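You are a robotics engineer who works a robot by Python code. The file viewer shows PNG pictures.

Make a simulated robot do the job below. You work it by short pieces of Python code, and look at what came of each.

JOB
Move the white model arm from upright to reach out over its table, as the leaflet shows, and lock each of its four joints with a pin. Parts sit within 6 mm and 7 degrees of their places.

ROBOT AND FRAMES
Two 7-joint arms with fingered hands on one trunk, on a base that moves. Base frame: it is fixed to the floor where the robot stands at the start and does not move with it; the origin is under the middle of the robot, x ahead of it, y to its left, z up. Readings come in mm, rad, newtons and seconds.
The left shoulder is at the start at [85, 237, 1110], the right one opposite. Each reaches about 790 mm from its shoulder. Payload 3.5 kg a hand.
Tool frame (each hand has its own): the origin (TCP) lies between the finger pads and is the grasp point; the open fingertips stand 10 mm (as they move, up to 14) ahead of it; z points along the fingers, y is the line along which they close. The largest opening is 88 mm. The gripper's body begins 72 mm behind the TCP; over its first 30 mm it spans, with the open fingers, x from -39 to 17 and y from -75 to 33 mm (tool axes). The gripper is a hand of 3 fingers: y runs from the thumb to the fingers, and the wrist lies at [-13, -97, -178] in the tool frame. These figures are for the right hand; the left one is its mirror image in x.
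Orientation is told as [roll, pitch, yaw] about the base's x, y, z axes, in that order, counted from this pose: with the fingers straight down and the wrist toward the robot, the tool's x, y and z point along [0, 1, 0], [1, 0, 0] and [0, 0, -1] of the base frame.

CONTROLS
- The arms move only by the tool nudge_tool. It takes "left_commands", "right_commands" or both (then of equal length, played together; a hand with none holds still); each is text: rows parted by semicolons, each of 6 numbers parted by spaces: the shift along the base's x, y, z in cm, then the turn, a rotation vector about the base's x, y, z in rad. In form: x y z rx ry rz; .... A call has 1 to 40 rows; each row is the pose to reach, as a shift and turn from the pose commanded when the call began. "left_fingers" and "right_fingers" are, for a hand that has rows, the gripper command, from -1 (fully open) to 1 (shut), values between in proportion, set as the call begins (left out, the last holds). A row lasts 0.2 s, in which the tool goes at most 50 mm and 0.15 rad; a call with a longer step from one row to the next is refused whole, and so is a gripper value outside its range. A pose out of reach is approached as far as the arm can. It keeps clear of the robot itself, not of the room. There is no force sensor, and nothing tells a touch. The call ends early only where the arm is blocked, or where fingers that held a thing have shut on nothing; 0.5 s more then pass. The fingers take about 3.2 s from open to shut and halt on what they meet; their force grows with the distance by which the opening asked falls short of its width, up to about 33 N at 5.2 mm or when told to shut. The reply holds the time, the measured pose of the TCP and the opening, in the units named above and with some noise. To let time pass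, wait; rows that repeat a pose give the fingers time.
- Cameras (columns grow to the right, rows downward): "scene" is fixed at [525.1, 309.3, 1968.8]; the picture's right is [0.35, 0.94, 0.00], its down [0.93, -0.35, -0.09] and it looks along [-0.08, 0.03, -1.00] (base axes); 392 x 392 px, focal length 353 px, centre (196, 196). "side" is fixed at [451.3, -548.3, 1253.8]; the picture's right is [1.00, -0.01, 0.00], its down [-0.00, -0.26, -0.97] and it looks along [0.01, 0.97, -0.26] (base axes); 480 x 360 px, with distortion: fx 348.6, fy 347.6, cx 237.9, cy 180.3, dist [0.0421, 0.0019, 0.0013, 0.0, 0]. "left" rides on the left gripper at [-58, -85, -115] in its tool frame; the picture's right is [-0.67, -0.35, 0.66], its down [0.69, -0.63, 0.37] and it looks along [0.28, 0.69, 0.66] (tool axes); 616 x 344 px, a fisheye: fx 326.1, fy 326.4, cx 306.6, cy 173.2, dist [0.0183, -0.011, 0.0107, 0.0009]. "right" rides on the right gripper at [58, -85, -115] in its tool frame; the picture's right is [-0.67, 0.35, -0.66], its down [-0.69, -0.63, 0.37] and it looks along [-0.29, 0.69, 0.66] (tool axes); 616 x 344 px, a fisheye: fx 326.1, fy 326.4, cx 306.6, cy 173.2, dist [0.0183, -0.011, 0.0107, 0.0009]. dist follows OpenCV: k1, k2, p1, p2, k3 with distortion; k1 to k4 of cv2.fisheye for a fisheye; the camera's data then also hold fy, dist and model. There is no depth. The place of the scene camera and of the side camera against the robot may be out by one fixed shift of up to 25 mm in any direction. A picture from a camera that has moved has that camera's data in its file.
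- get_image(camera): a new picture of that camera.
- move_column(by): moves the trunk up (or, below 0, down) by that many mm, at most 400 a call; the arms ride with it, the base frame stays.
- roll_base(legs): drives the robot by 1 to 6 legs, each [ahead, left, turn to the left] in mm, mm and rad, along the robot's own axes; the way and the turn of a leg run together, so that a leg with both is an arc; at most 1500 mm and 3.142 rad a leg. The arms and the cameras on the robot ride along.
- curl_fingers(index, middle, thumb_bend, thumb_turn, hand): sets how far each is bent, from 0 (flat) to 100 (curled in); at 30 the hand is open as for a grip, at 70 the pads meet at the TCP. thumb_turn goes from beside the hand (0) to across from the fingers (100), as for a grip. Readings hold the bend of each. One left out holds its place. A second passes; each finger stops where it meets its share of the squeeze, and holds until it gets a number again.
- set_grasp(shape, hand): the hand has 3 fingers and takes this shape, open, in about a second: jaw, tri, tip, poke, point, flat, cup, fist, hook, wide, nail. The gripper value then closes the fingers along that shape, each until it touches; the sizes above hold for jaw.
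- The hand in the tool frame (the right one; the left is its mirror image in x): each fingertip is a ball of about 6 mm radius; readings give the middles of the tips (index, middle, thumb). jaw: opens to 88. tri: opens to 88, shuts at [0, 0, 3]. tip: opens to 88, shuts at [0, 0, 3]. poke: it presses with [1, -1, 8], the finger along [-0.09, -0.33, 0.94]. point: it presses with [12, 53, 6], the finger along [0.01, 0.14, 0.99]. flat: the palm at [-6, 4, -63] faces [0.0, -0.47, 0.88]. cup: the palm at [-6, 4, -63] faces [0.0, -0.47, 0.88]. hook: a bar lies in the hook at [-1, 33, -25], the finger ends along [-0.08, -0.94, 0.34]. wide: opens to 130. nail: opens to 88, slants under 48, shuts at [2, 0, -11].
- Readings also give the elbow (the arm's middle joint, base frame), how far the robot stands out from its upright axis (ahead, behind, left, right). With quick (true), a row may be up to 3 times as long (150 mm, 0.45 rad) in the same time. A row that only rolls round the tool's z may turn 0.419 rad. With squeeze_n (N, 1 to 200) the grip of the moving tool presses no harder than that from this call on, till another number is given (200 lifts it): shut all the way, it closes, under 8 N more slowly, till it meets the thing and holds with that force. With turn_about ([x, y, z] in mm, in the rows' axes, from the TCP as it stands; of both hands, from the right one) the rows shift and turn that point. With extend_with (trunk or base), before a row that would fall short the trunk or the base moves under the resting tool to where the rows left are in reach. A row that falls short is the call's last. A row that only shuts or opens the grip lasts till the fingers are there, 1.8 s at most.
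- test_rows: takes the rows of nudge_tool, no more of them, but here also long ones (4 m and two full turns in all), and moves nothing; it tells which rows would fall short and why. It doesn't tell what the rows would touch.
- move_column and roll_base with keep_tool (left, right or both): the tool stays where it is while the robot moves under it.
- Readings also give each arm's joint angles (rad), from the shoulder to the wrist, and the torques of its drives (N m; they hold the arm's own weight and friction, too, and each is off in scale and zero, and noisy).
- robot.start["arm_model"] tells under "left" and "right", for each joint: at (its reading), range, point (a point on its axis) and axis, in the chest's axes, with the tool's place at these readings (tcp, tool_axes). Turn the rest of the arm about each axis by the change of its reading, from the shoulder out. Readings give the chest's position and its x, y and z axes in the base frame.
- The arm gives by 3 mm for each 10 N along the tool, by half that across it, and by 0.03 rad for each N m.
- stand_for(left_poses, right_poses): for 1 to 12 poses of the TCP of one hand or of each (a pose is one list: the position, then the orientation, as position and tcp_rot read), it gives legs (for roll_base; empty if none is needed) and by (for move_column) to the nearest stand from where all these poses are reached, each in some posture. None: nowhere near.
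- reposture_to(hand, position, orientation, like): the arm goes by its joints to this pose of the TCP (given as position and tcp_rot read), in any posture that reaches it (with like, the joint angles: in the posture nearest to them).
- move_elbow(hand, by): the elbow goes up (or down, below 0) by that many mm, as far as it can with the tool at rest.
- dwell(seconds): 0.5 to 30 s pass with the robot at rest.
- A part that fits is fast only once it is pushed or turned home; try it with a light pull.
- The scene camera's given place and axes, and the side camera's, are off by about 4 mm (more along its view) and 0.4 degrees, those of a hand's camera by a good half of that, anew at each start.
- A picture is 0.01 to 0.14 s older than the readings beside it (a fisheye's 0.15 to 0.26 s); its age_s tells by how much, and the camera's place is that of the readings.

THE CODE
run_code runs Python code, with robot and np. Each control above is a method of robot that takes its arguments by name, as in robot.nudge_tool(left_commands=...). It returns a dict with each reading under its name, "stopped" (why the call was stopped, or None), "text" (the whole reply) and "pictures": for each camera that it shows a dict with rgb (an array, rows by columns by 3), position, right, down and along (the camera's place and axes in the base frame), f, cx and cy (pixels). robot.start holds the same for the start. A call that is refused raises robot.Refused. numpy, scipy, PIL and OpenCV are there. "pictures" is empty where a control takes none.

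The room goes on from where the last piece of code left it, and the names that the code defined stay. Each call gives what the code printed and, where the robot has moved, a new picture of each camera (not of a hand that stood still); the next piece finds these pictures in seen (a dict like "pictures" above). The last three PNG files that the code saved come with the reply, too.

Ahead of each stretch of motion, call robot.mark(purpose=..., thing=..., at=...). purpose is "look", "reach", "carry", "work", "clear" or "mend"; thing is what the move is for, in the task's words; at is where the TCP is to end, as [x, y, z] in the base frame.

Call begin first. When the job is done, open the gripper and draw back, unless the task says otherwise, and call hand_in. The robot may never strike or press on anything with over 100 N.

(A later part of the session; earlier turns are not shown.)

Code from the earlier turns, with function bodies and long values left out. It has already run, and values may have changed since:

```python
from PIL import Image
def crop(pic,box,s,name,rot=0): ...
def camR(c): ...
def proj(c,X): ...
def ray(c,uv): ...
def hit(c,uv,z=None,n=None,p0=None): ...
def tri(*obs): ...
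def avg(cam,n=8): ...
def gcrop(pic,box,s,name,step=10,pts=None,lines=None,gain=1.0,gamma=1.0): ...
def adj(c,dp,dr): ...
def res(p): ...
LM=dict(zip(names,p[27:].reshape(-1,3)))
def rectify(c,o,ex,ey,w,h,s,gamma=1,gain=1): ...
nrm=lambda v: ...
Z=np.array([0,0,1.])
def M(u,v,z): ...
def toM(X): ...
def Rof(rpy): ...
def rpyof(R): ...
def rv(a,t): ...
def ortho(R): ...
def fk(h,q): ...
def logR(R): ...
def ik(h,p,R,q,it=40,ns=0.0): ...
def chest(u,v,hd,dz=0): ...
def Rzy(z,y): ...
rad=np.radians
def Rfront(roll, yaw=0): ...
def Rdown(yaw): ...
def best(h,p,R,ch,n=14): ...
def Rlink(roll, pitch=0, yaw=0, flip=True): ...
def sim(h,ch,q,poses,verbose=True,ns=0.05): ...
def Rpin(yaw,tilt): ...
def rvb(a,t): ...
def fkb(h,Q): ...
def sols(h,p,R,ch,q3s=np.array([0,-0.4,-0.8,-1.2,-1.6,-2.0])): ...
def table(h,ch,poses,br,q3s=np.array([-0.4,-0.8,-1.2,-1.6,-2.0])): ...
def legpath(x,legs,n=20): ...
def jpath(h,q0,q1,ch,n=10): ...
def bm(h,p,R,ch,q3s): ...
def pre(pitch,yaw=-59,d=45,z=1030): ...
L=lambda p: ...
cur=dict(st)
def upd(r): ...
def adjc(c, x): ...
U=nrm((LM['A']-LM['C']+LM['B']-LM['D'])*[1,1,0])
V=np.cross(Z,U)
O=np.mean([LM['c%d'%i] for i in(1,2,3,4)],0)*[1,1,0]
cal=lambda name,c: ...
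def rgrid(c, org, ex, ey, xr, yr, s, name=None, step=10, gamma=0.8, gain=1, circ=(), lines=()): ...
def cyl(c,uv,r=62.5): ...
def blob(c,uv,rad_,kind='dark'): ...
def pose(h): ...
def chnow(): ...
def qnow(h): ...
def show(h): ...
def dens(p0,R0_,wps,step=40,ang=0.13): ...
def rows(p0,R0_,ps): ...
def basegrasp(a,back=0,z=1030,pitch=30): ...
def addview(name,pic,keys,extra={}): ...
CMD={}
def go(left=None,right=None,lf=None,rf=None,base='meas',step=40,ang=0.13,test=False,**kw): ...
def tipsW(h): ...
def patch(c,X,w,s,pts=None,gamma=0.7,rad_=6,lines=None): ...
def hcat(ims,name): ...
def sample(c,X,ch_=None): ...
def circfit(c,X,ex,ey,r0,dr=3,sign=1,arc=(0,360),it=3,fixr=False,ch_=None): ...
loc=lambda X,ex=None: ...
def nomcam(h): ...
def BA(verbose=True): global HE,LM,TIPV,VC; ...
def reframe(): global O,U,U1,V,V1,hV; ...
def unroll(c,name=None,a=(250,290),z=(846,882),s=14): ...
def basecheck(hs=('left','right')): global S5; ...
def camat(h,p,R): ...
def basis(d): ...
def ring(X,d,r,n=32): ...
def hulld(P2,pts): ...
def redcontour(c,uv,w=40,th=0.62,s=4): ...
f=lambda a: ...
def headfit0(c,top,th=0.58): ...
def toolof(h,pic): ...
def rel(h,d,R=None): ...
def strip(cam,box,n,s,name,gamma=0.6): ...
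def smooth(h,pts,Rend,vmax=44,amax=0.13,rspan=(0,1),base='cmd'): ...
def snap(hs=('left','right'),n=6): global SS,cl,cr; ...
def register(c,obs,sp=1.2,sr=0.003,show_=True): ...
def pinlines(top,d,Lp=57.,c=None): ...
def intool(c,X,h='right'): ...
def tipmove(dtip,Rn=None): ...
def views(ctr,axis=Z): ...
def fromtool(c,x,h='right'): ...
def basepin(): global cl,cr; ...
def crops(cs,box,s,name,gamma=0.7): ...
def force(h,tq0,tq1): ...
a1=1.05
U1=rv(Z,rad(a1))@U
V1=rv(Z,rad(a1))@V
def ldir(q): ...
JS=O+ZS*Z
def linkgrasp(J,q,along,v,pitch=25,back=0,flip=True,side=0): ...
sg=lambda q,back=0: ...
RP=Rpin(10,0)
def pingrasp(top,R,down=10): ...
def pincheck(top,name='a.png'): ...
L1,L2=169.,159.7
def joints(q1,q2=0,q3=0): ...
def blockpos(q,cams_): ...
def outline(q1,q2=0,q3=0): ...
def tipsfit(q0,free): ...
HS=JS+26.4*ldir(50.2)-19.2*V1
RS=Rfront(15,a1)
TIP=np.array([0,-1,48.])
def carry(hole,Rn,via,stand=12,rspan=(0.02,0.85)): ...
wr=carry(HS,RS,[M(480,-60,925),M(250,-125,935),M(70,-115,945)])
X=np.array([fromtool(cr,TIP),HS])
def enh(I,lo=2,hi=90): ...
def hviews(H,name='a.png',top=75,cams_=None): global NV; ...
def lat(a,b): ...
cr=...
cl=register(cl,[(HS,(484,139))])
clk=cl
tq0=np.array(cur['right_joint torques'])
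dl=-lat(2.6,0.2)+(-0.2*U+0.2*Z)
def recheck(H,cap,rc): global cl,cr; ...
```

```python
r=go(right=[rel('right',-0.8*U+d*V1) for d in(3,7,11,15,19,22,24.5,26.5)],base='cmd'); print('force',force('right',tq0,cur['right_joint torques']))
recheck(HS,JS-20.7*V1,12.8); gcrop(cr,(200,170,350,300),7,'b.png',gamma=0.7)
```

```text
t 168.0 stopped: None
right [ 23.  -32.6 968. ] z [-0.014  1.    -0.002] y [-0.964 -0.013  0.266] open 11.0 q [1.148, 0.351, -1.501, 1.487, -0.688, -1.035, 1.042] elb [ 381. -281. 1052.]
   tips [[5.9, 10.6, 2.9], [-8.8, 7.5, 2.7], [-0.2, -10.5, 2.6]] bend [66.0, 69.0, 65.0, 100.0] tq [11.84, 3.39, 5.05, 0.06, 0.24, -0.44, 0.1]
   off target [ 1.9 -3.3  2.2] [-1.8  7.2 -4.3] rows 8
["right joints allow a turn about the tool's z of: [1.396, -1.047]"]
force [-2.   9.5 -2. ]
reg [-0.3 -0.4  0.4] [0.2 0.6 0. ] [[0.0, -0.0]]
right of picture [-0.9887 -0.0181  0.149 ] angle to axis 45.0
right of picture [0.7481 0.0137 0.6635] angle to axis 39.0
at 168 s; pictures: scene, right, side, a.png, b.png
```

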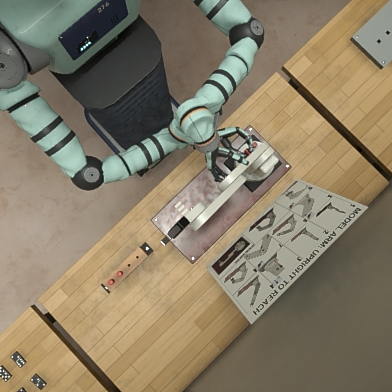

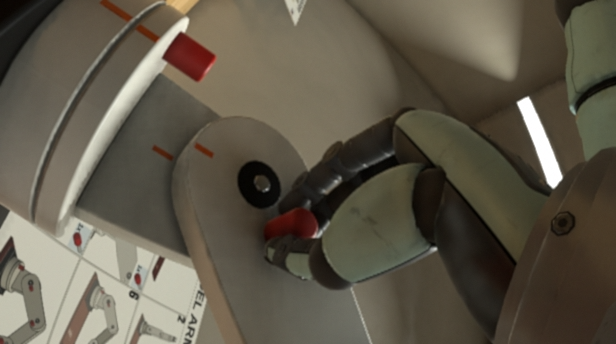

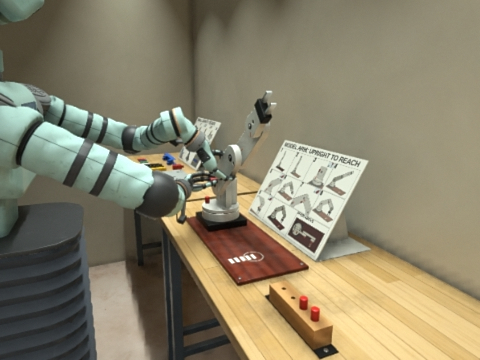

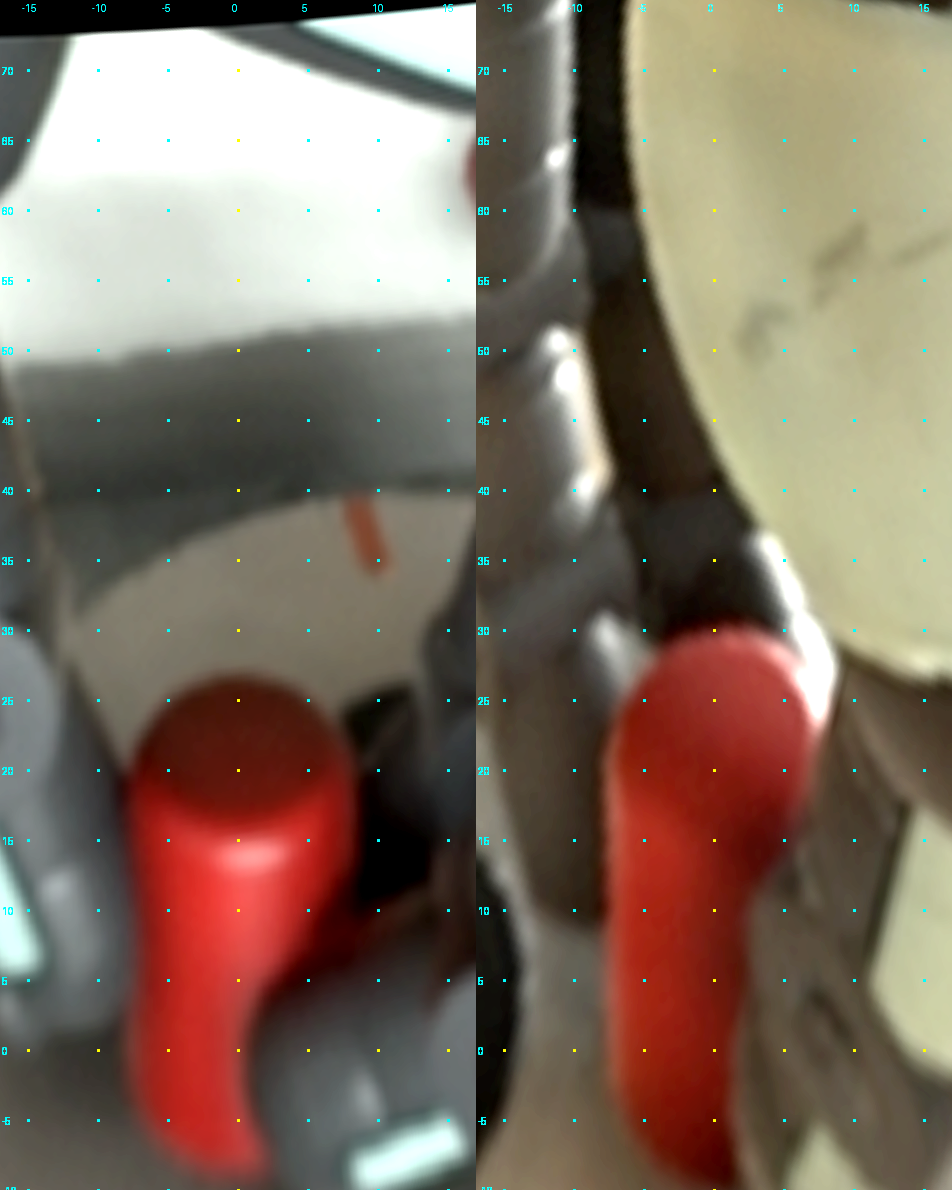

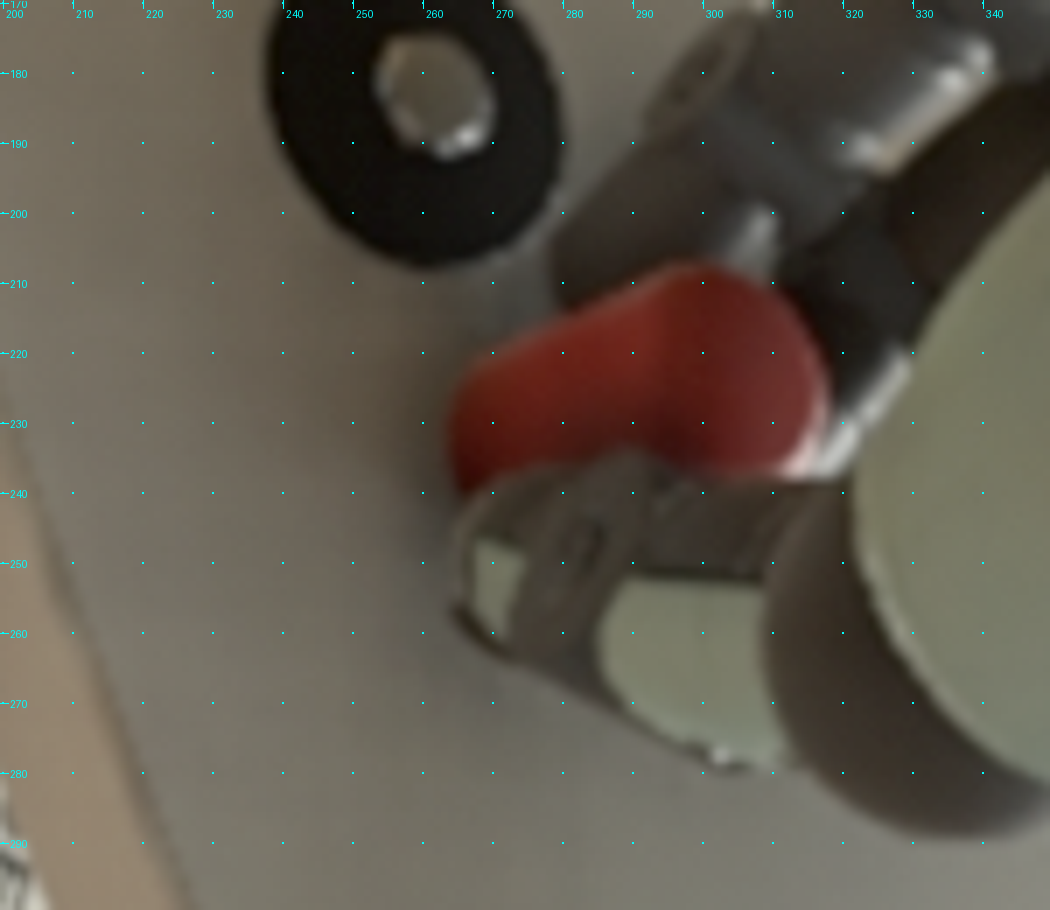

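```python
r=go(right=[rel('right',d*V1) for d in(2.5,2.5,-2,-6.5)],base='cmd'); print('force',force('right',tq0,cur['right_joint torques']))
recheck(HS,JS-20.7*V1,12.8)
```

```text
t 169.3 stopped: None
right [ 22.6 -33.9 966.9] z [-0.014  1.    -0.004] y [-0.964 -0.012  0.267] open 10.1 q [1.141, 0.354, -1.496, 1.504, -0.679, -1.042, 1.025] elb [ 382. -280. 1052.]
   tips [[5.0, 11.7, 3.9], [-8.8, 7.5, 2.7], [-0.2, -10.5, 2.6]] bend [65.0, 68.0, 66.0, 100.0] tq [11.01, 2.12, 4.77, 2.8, -0.26, -0.49, 0.03]
   off target [1.4 1.9 1.1] [-3.8  8.1 -4.8] rows 4
["right joints allow a turn about the tool's z of: [1.396, -1.047]"]
force [0.6 0.9 0.1]
reg [ 0.3 -0.3  1. ] [-0.6  0.9 -0.1] [[0.0, 0.0]]
right of picture [-0.9887 -0.0181  0.149 ] angle to axis 45.0
right of picture [0.75   0.0137 0.6612] angle to axis 38.0
at 169 s; pictures: scene, side, a.png
```

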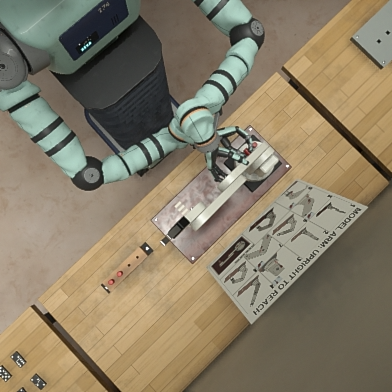

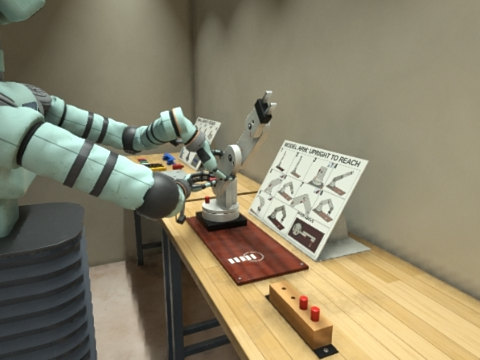

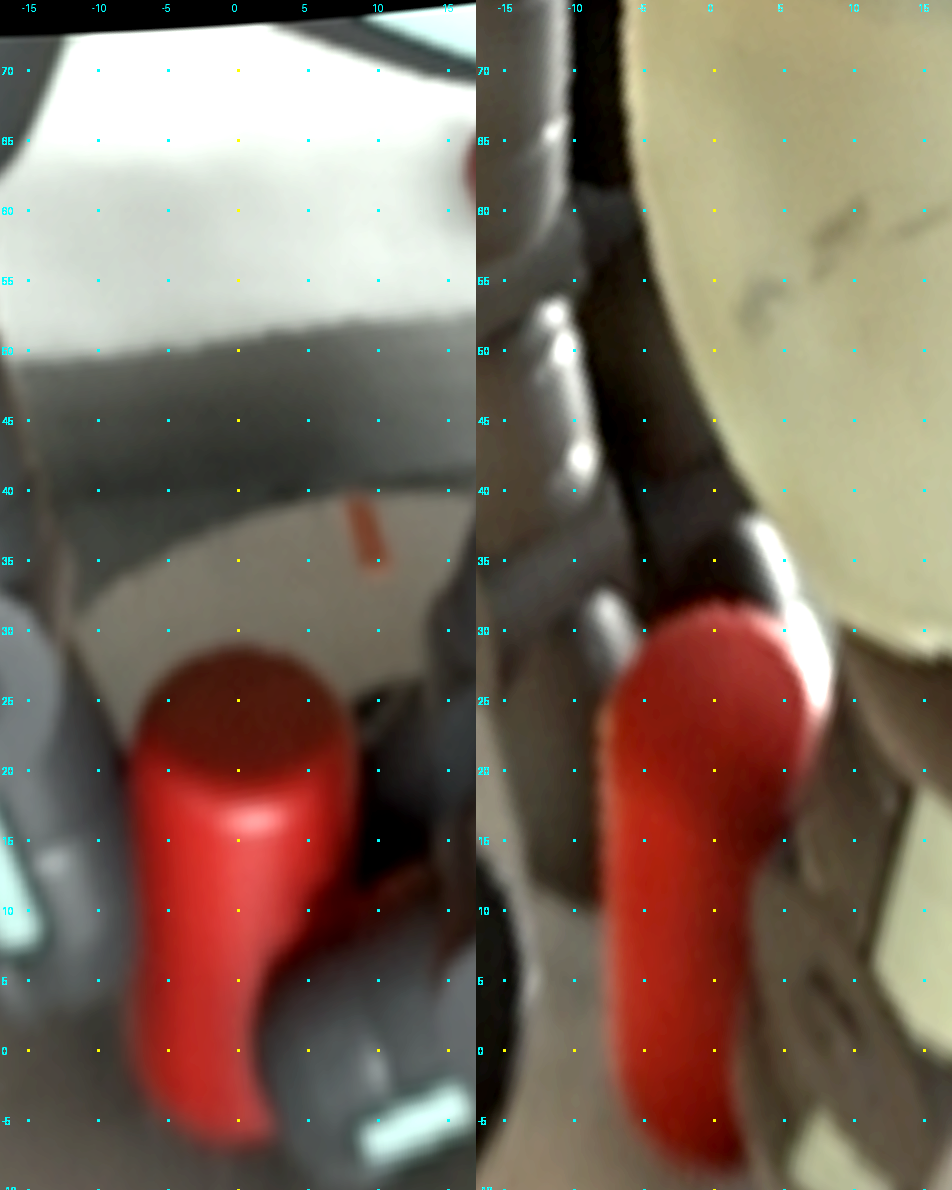

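```python
def setbase(a):
    global a1,U1,V1
    a1=a; U1=rv(Z,rad(a1))@U; V1=rv(Z,rad(a1))@V
setbase(0.05); qS=49.85
r=go(left=[sg(qS)],right=[rel('right',d*V1) for d in(2.5,4.5)],base='cmd'); print('force',force('right',tq0,cur['right_joint torques']))
robot.mark(purpose='clear',thing='second pin',at=L(CMD['right'][0]-40*V))
r=go(right=[CMD['right']],rf=0.3,base='cmd')
snap(('left','right','side'),4); cs=cal('side',SS['side']); tipsfit((50,0,0),0)
HS=JS+26.4*ldir(50)-19.2*V1
cr=register(cr,[(JS-20.7*V1,proj(cr,circfit(cr,JS-20.7*V1,U1,Z,12.8,dr=4)[0])[0])]); cl=register(cl,[(JS-20.7*V1,proj(cl,circfit(cl,JS-20.7*V1,U1,Z,12.8,dr=4)[0])[0])])
hviews(HS,top=40); hcat([rgrid(cr,O+v*V1,U1,Z,(-20,20),(890,940),12,gamma=0.6,step=5) for v in(-19.2,0.5)]+[unroll(cr)],'b.png')
```

```text
t 169.9 stopped: None
left [  92.8  -13.3 1027.9] z [-0.33   0.903 -0.275] y [ 0.642  0.001 -0.766] open 66.9 q [1.169, 0.459, -0.906, 1.758, 1.019, -1.857, -0.531] elb [-167. -251. 1086.]
   tips [[-5.8, 40.2, 3.2], [9.2, 41.2, 2.0], [0.3, -40.7, 1.6]] bend [39.0, 38.0, 47.0, 99.0] tq [14.44, 3.69, 6.66, 2.57, -1.03, -0.55, 0.02]
   off target [ 1.  -0.4 -0.8] [-4.2  2.9  6.2] rows 2
right [ 22.8 -31.2 966.8] z [-0.011  1.    -0.002] y [-0.964 -0.01   0.265] open 10.2 q [1.143, 0.351, -1.494, 1.491, -0.689, -1.033, 1.033] elb [ 381. -282. 1054.]
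   tips [[5.0, 11.7, 3.9], [-8.8, 7.5, 2.7], [-0.2, -10.5, 2.6]] bend [66.0, 68.0, 66.0, 100.0] tq [10.91, 2.8, 4.41, 0.76, 0.18, -0.23, 0.1]
   off target [1.6 0.1 1. ] [-1.8  6.2 -7.3] rows 2
["left joints allow a turn about the tool's z of: [2.443, -1.047]", "right joints allow a turn about the tool's z of: [1.396, -1.047]"]
force [-1.5  6.6 -2.5]
t 172.4 stopped: None
right [ 21.7 -31.4 966.9] z [-0.012  1.    -0.004] y [-0.964 -0.011  0.266] open 30.9 q [1.143, 0.351, -1.494, 1.492, -0.684, -1.033, 1.03] elb [ 381. -282. 1054.]
   tips [[5.6, 21.2, 2.7], [-9.5, 21.6, 3.4], [0.4, -23.2, 2.7]] bend [56.0, 56.0, 56.0, 100.0] tq [11.92, 1.67, 4.53, 2.34, -0.34, -0.33, 0.07]
   off target [ 0.5 -0.1  1.1] [-3.8  7.1 -5.8] rows 1
["right joints allow a turn about the tool's z of: [1.396, -1.047]"]
side fit [50.9164 -1.2675] [-0.14 -0.03  0.14  0.03]
reg [0.4 0.1 0.5] [-0.6  0.3 -0.1] [[0.0, 0.0]]
reg [0.4 0.2 0.1] [-0.2 -0.5  0.1] [[-0.0, 0.0]]
right of picture [-0.9887 -0.0009  0.1497] angle to axis 45.0
right of picture [0.7359 0.0006 0.677 ] angle to axis 40.0
marks: disc 269.73 drum 270.22 diff -0.49
at 172 s; pictures: scene, right, side, a.png, b.png
```

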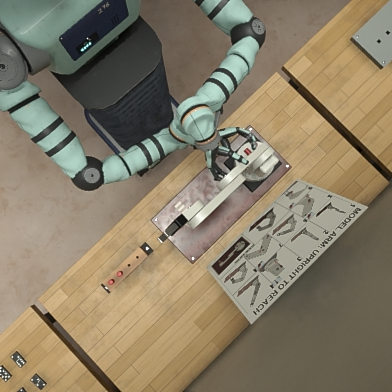

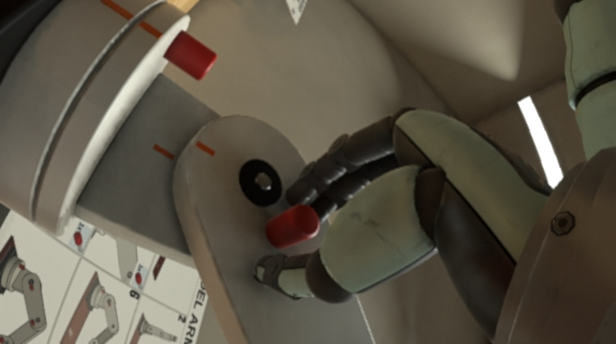

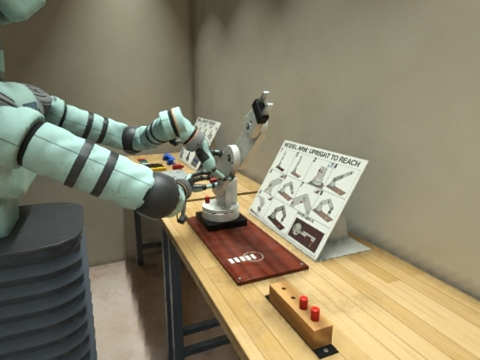

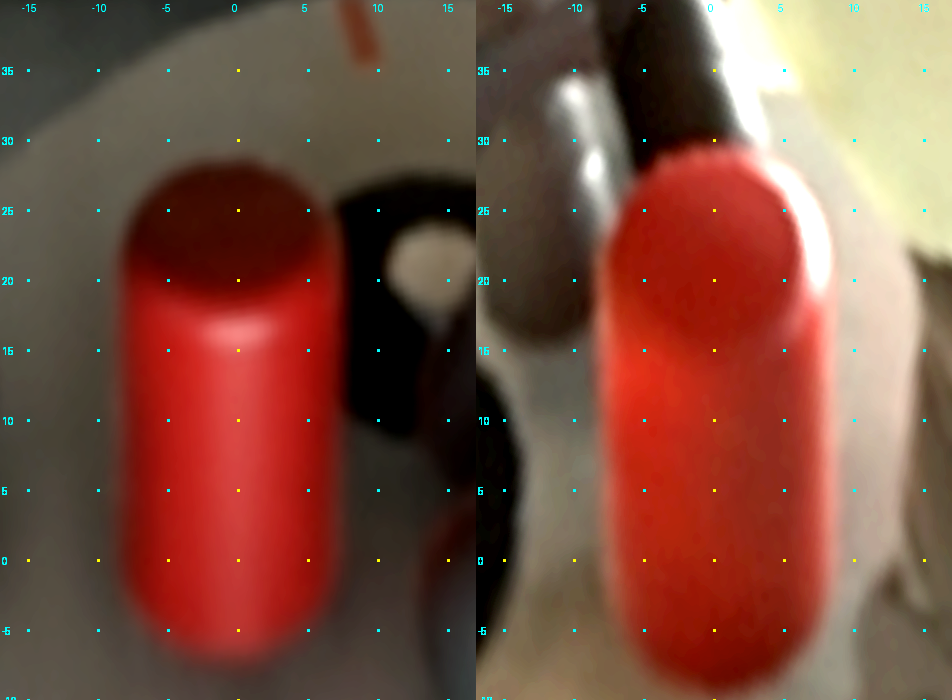

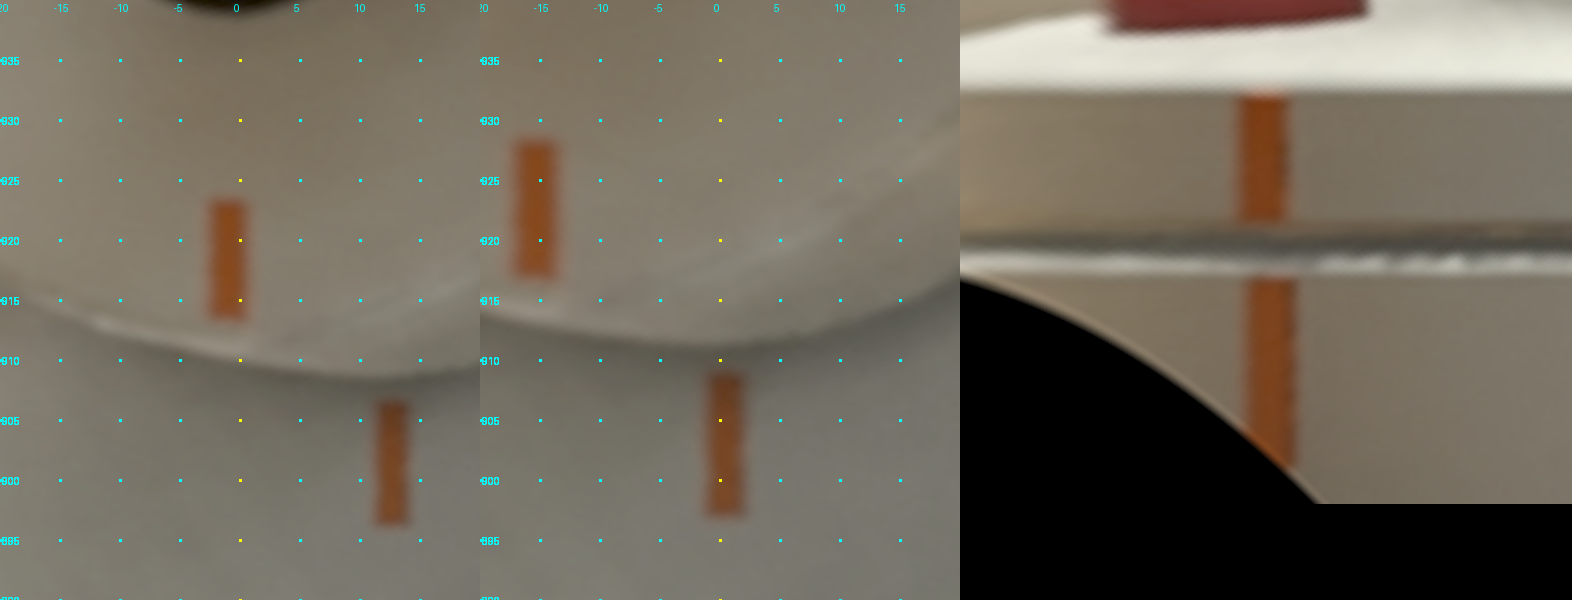

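```python
robot.mark(purpose='work',thing='shoulder joint of the model arm',at=L(sg(49.7)[0]))
tqL=np.array([12.3,1.1,4.5,2.7,-0.1,0.32,-0.05])
qS=48.4; r=go(left=[sg(49.1),sg(qS)],base='cmd'); print('force',force('left',tqL,cur['left_joint torques']))
snap(('side',),4); cs=cal('side',SS['side']); tipsfit((50,0,0),0)
```

```text
t 173.2 stopped: None
left [  90.8  -15.3 1029. ] z [-0.327  0.902 -0.281] y [ 0.653  0.001 -0.757] open 55.6 q [1.164, 0.468, -0.897, 1.772, 1.023, -1.852, -0.527] elb [-169. -252. 1085.]
   tips [[-5.5, 42.0, 2.7], [9.5, 42.6, 2.9], [0.9, -37.9, 2.3]] bend [38.0, 37.0, 50.0, 99.0] tq [14.75, 5.25, 7.59, 2.15, -1.47, -0.95, 0.22]
   off target [ 1.1 -2.4 -2. ] [-5.6 14.3  6.6] rows 2
["left joints allow a turn about the tool's z of: [2.443, -1.047]"]
force [-8.4 -3.6  6.9]
side fit [50.9217 -3.0936] [-0.12 -0.    0.12  0.  ]
at 173 s; pictures: scene, left, side
```

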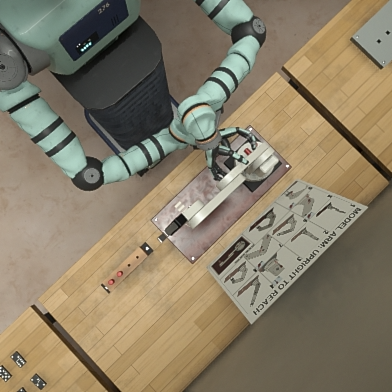

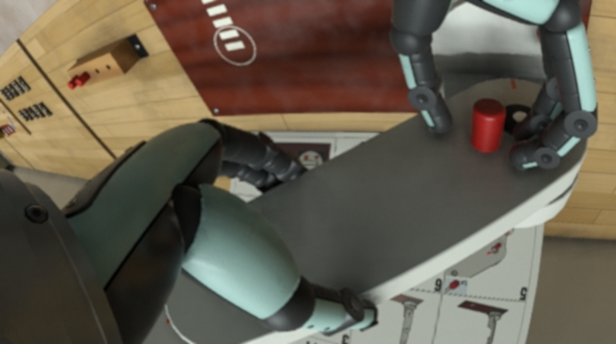

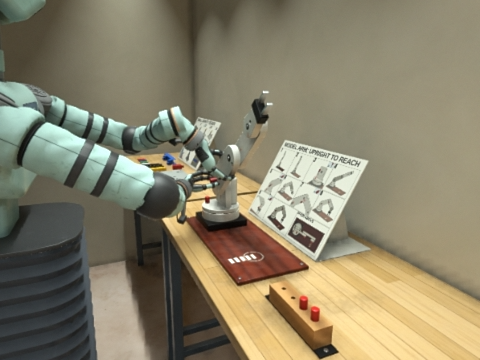

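```python
robot.mark(purpose='clear',thing='upper arm',at=L(sg(50.7)[0]))
setbase(0.2); r=go(left=[sg(50.7)],base='cmd')
r=go(left=[CMD['left']],lf=-1,base='cmd')
snap(('right','side'),4); cs=cal('side',SS['side']); setbase(0); tipsfit((50,0,0),0); unroll(cr)
Q1=50.9
def eg(q2,back=0,q1=None,pitch=10,along=88): 
    q1=Q1 if q1 is None else q1
    return linkgrasp(JS+L1*ldir(q1),q1+q2,along,7,pitch,back)
def topin(top,via,pre):
    G=pingrasp(top-0.2*U,RP); c0=CMD['right']; CMD['right']=pre[-1]
    w=pre+smooth('right',via+[G[0]+45*Z-45*U-8*V,G[0]+28*Z],RP,rspan=(0.08,0.95))+[(G[0]+d*Z,RP) for d in(16,7,2,0)]; CMD['right']=c0; return w
RP=Rpin(0,0)
wr=topin(LM['p3'],[M(60,-105,945),M(250,-120,935)],[rel('right',-d*V) for d in(6,18,33)])
wl=[linkgrasp(JS,Q1,al,v,pt) for al,v,pt in[(126,-14,25),(140,-15,23),(160,-16,21),(183,-16,18),(206,-16,15),(228,-14,12),(245,-9,10),(254,-2,10),(257,4,10),(257,7,10)]]
go(left=wl,right=wr,base='cmd',ang=0.15,test=True)
go(left=wl+[eg(q) for q in np.linspace(0,69,13)[1:]],right=wr,base='cmd',ang=0.15,test=True);
sim('left',chnow(),qnow('left'),[('g',*eg(0))]+[(str(q),*eg(q)) for q in(23,46,69)],ns=0.01)
```

```text
t 173.7 stopped: None
left [  91.   -13.9 1028. ] z [-0.334  0.903 -0.269] y [ 0.632  0.003 -0.774] open 60.9 q [1.175, 0.456, -0.911, 1.752, 1.021, -1.868, -0.534] elb [-165. -253. 1087.]
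   tips [[-4.9, 41.5, 2.9], [9.5, 42.6, 2.9], [0.4, -39.4, 1.7]] bend [38.0, 38.0, 50.0, 98.0] tq [11.09, 2.68, 4.39, 1.42, -0.08, -0.19, 0.29]
   off target [-1.9 -1.2  0.7] [-2.2  1.1  4.3] rows 1
["left joints allow a turn about the tool's z of: [2.443, -1.047]"]
t 175.3 stopped: None
left [  91.6  -14.2 1027.5] z [-0.334  0.903 -0.27 ] y [ 0.635  0.003 -0.773] open 79.9 q [1.171, 0.457, -0.911, 1.756, 1.018, -1.866, -0.531] elb [-169. -251. 1086.]
   tips [[-4.8, 49.2, 2.1], [8.4, 48.8, 3.7], [0.0, -50.0, 1.6]] bend [31.0, 30.0, 35.0, 98.0] tq [12.85, 2.49, 5.42, 2.16, -0.55, -0.05, 0.04]
   off target [-1.3 -1.6  0.2] [-2.2 -1.9  4.3] rows 1
["left joints allow a turn about the tool's z of: [2.443, -1.047]"]
side fit [50.9412 -2.8568] [-0.14  0.03  0.14 -0.03]
marks: disc 270.14 drum 270.82 diff -0.68
26 rows: every row is in reach
left fingertips at the last pose, as now bent (base frame): [[506.0, 356.0, 1072.0], [513.0, 348.0, 1081.0], [483.0, 410.0, 1152.0]]
right fingertips at the last pose, as now bent (base frame): [[606.0, 55.0, 854.0], [612.0, 41.0, 854.0], [569.0, 34.0, 854.0]]
26 rows: every row is in reach
left fingertips at the last pose, as now bent (base frame): [[487.0, 400.0, 974.0], [495.0, 391.0, 967.0], [508.0, 351.0, 1057.0]]
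right fingertips at the last pose, as now bent (base frame): [[606.0, 55.0, 854.0], [612.0, 41.0, 854.0], [569.0, 34.0, 854.0]]
g        mg 0.70 err 0.0 [ 1.4   0.29 -0.93  1.53  0.93 -1.65 -0.75] elb [ -97. -230. 1137.] wr [ 172. -166. 1216.]
23       mg 0.55 err 0.0 [ 1.5   0.15 -1.08  1.3   1.01 -1.83 -0.88] elb [ -46. -236. 1152.] wr [ 230. -166. 1187.]
46       mg 0.40 err 0.0 [ 1.55  0.   -1.22  1.06  1.04 -1.96 -1.03] elb [  -1. -252. 1150.] wr [ 273. -166. 1138.]
69       mg 0.27 err 0.0 [ 1.54 -0.13 -1.38  0.81  1.03 -2.04 -1.21] elb [  33. -273. 1135.] wr [ 293. -166. 1076.]
at 178 s; pictures: scene, left, side
```

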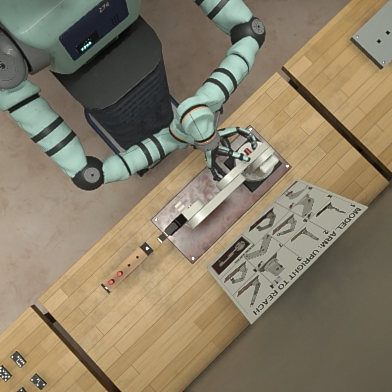

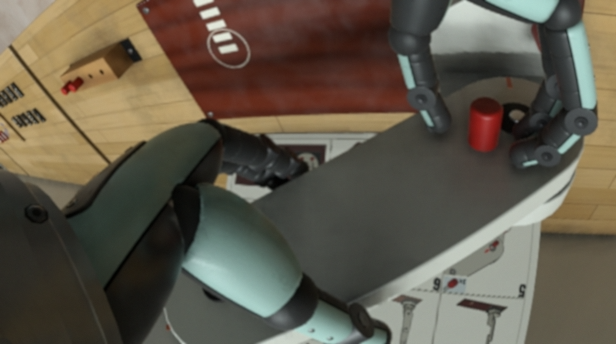

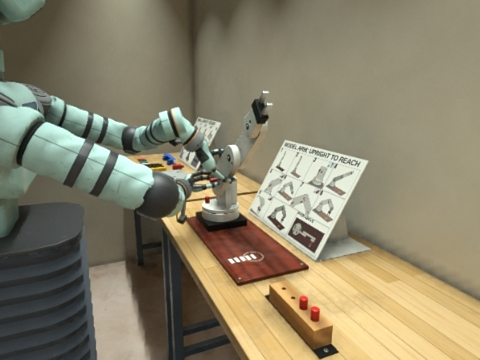

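```python
setbase(-0.4)
wl=[linkgrasp(JS,Q1,al,v,pt) for al,v,pt in[(126,-14,25),(140,-15,23),(160,-16,21),(183,-16,18),(206,-16,15),(228,-14,12),(245,-9,10),(254,-2,10),(257,4,10),(257,7,10)]]
robot.mark(purpose='reach',thing='forearm of the model (left hand) and third pin (right hand)',at=L(eg(0)[0]))
r=go(left=wl,right=wr,base='cmd',ang=0.15)
snap(('left','right','side','scene'),5); cs=cal('side',SS['side']); cc=cal('scene',SS['scene']); tipsfit((50,0,0),0)
x=pincheck(LM['p3'])
E=JS+L1*ldir(Q1); Xc,r_,e=circfit(cl,E-20.5*V1,U1,Z,10.7,dr=4); print('cap',loc(Xc),loc(E),r_)
hcat([rgrid(cl,O+v*V1,U1,Z,(85,205),(1000,1130),6,gamma=0.6) for v in(-19,0.7)],'b.png'); gcrop(cc,(160,130,290,240),8,'c.png',pts=tipsW('left'))
```

```text
t 184.6 stopped: None
left [ 199.2    4.4 1113.3] z [-0.135  0.984 -0.113] y [ 0.629 -0.003 -0.777] open 79.5 q [1.401, 0.295, -0.927, 1.553, 0.939, -1.677, -0.742] elb [ -98. -231. 1136.]
   tips [[-4.8, 49.2, 2.1], [8.4, 48.8, 3.7], [0.0, -50.0, 1.6]] bend [31.0, 30.0, 36.0, 97.0] tq [13.39, 2.65, 5.7, 1.75, -0.58, 0.03, 0.04]
   off target [-0.2 -1.2 -0.1] [-3.9  1.7  7. ] rows 26
right [546.8 -39.4 856.9] z [-0.002 -0.002 -1.   ] y [-0.     1.    -0.002] open 30.7 q [0.817, 1.236, -0.983, 1.415, 1.323, -0.766, 0.679] elb [ 610. -407. 1129.]
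   tips [[5.6, 21.2, 2.7], [-9.5, 21.6, 3.4], [-0.1, -21.4, 2.5]] bend [56.0, 56.0, 56.0, 100.0] tq [10.13, 9.35, 4.93, 0.95, -0.02, 0.2, 0.06]
   off target [0.3 1.2 0.2] [-2.   2.   0.3] rows 26
["left joints allow a turn about the tool's z of: [1.745, -1.92]", "right joints allow a turn about the tool's z of: [2.269, -1.222]"]
side fit [50.9411 -0.4373] [-0.12  0.03  0.12 -0.03]
head [547.92 -42.34   7.98  20.03] 0.22
mid-head in tool [-0.38 -0.9   2.88]
cap [ 130.91 1059.54] [ 131.15 1057.88] 11.110912648878156
at 190 s; pictures: scene, right, left, side, a.png, b.png, c.png
```

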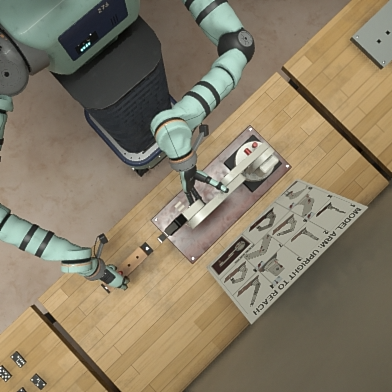

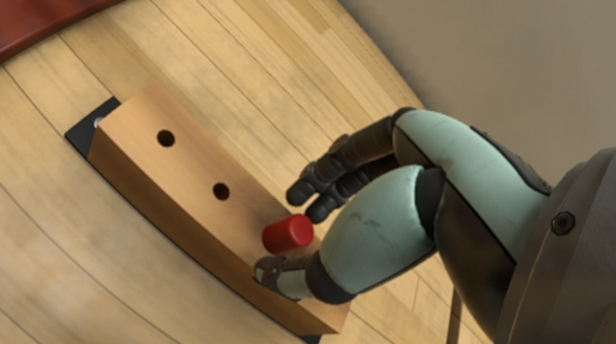

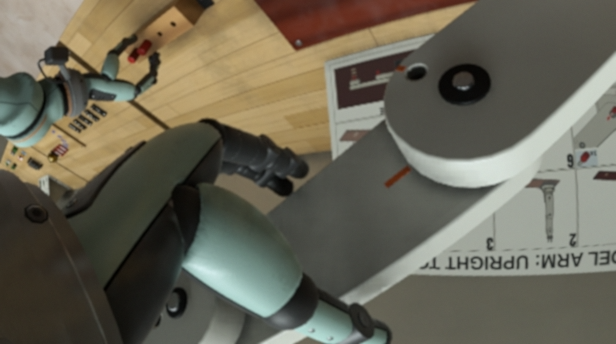

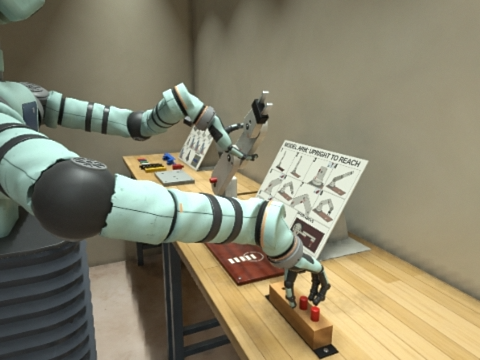

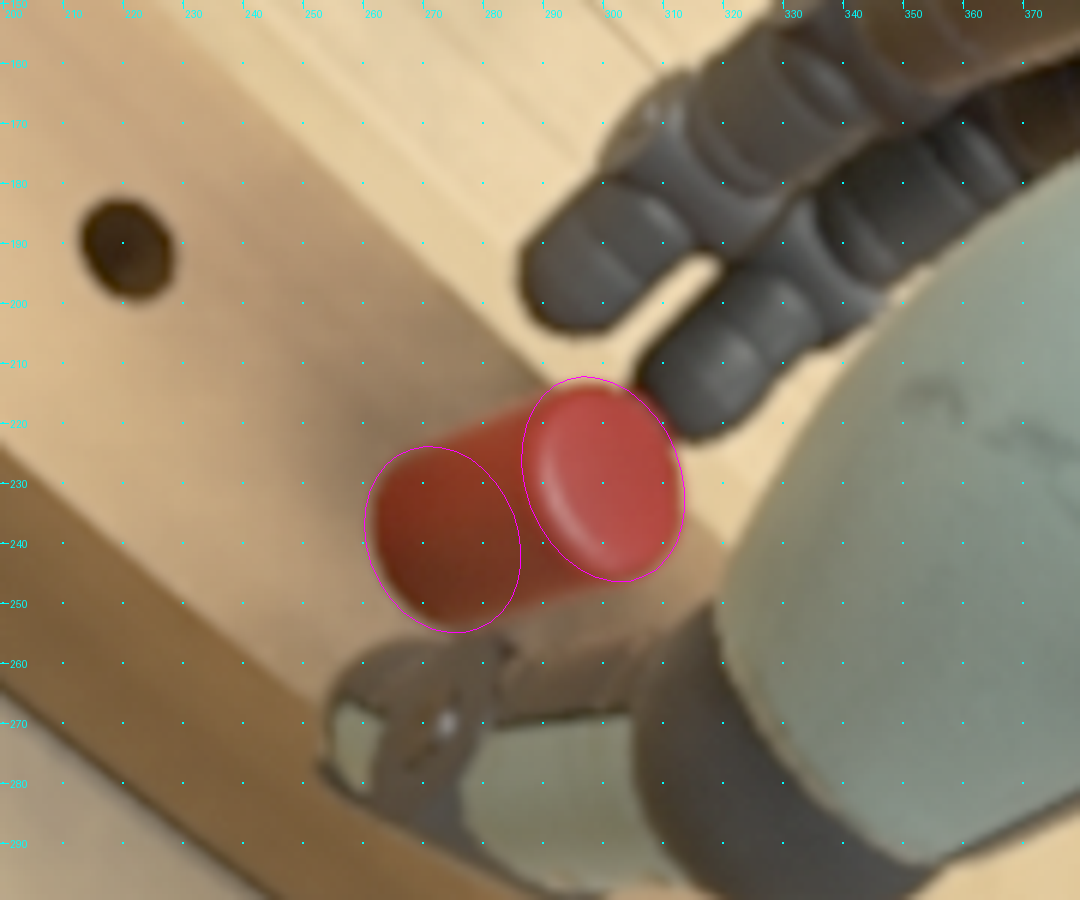

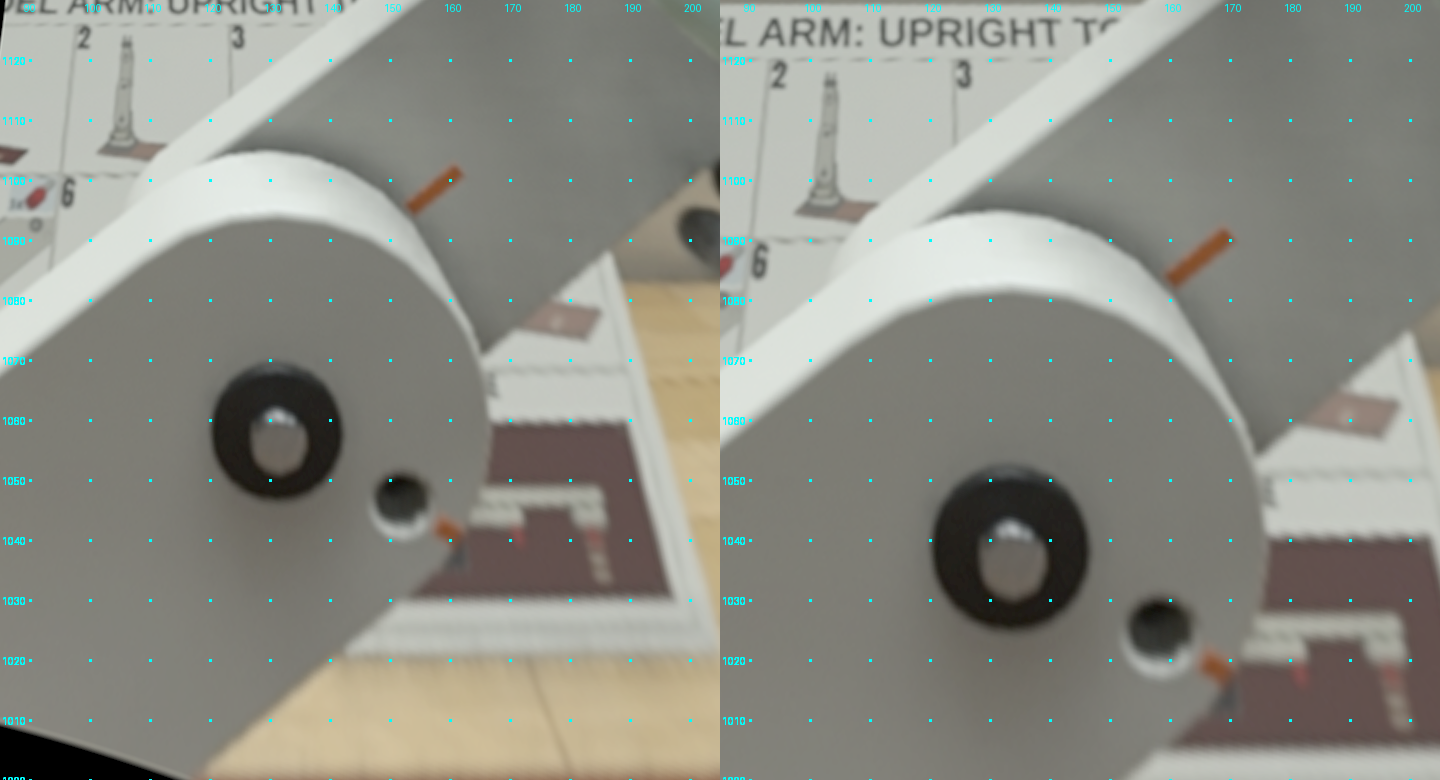

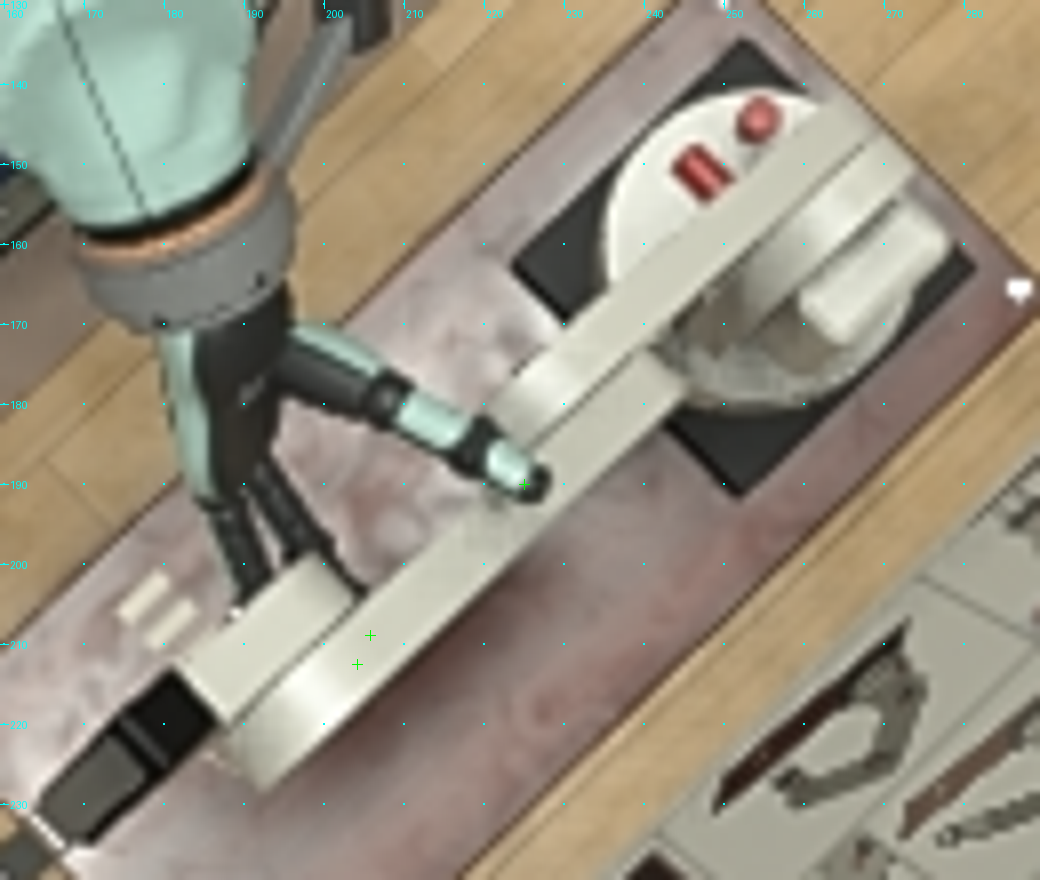

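```python
robot.mark(purpose='work',thing='elbow joint of the model arm',at=L(eg(70)[0]))
r=go(left=[CMD['left']],lf=1,base='cmd',squeeze_n=200); L0=avg('left',2)
prof2=np.array([.02,.065,.13,.21,.29,.37,.45,.53,.61,.69,.77,.85,.92,.97,1])
if 52<cur['left_opening']<68:
    r=go(left=[eg(q,q1=Q1-0.4*q/68) for q in 68*prof2],base='cmd')
snap(('left','side','scene'),5); cs=cal('side',SS['side']); cc=cal('scene',SS['scene'])
gcrop(cs,(195,120,305,240),9,'a.png',lines=outline(50.9,68)); gcrop(cc,(150,130,290,270),8,'c.png',lines=outline(50.9,68))
hcat([rgrid(cl,O+v*V1,U1,Z,(95,205),(980,1100),7,gamma=0.6) for v in(-19,0.7)],'b.png')
```

```text
t 191.9 stopped: None
left [ 198.6    4.2 1113.6] z [-0.136  0.984 -0.111] y [ 0.629 -0.    -0.777] open 47.9 q [1.401, 0.295, -0.927, 1.553, 0.937, -1.679, -0.742] elb [ -98. -231. 1136.]
   tips [[-3.9, 34.2, 3.1], [8.4, 34.9, 2.9], [0.2, -33.8, 3.5]] bend [44.0, 43.0, 53.0, 99.0] tq [13.46, 1.61, 5.0, 1.41, -0.29, 0.28, 0.13]
   off target [-0.9 -1.4  0.2] [-1.4  1.6  7.9] rows 1
["left joints allow a turn about the tool's z of: [1.745, -1.92]"]
at 192 s; pictures: scene, left, side, a.png, c.png, b.png
```

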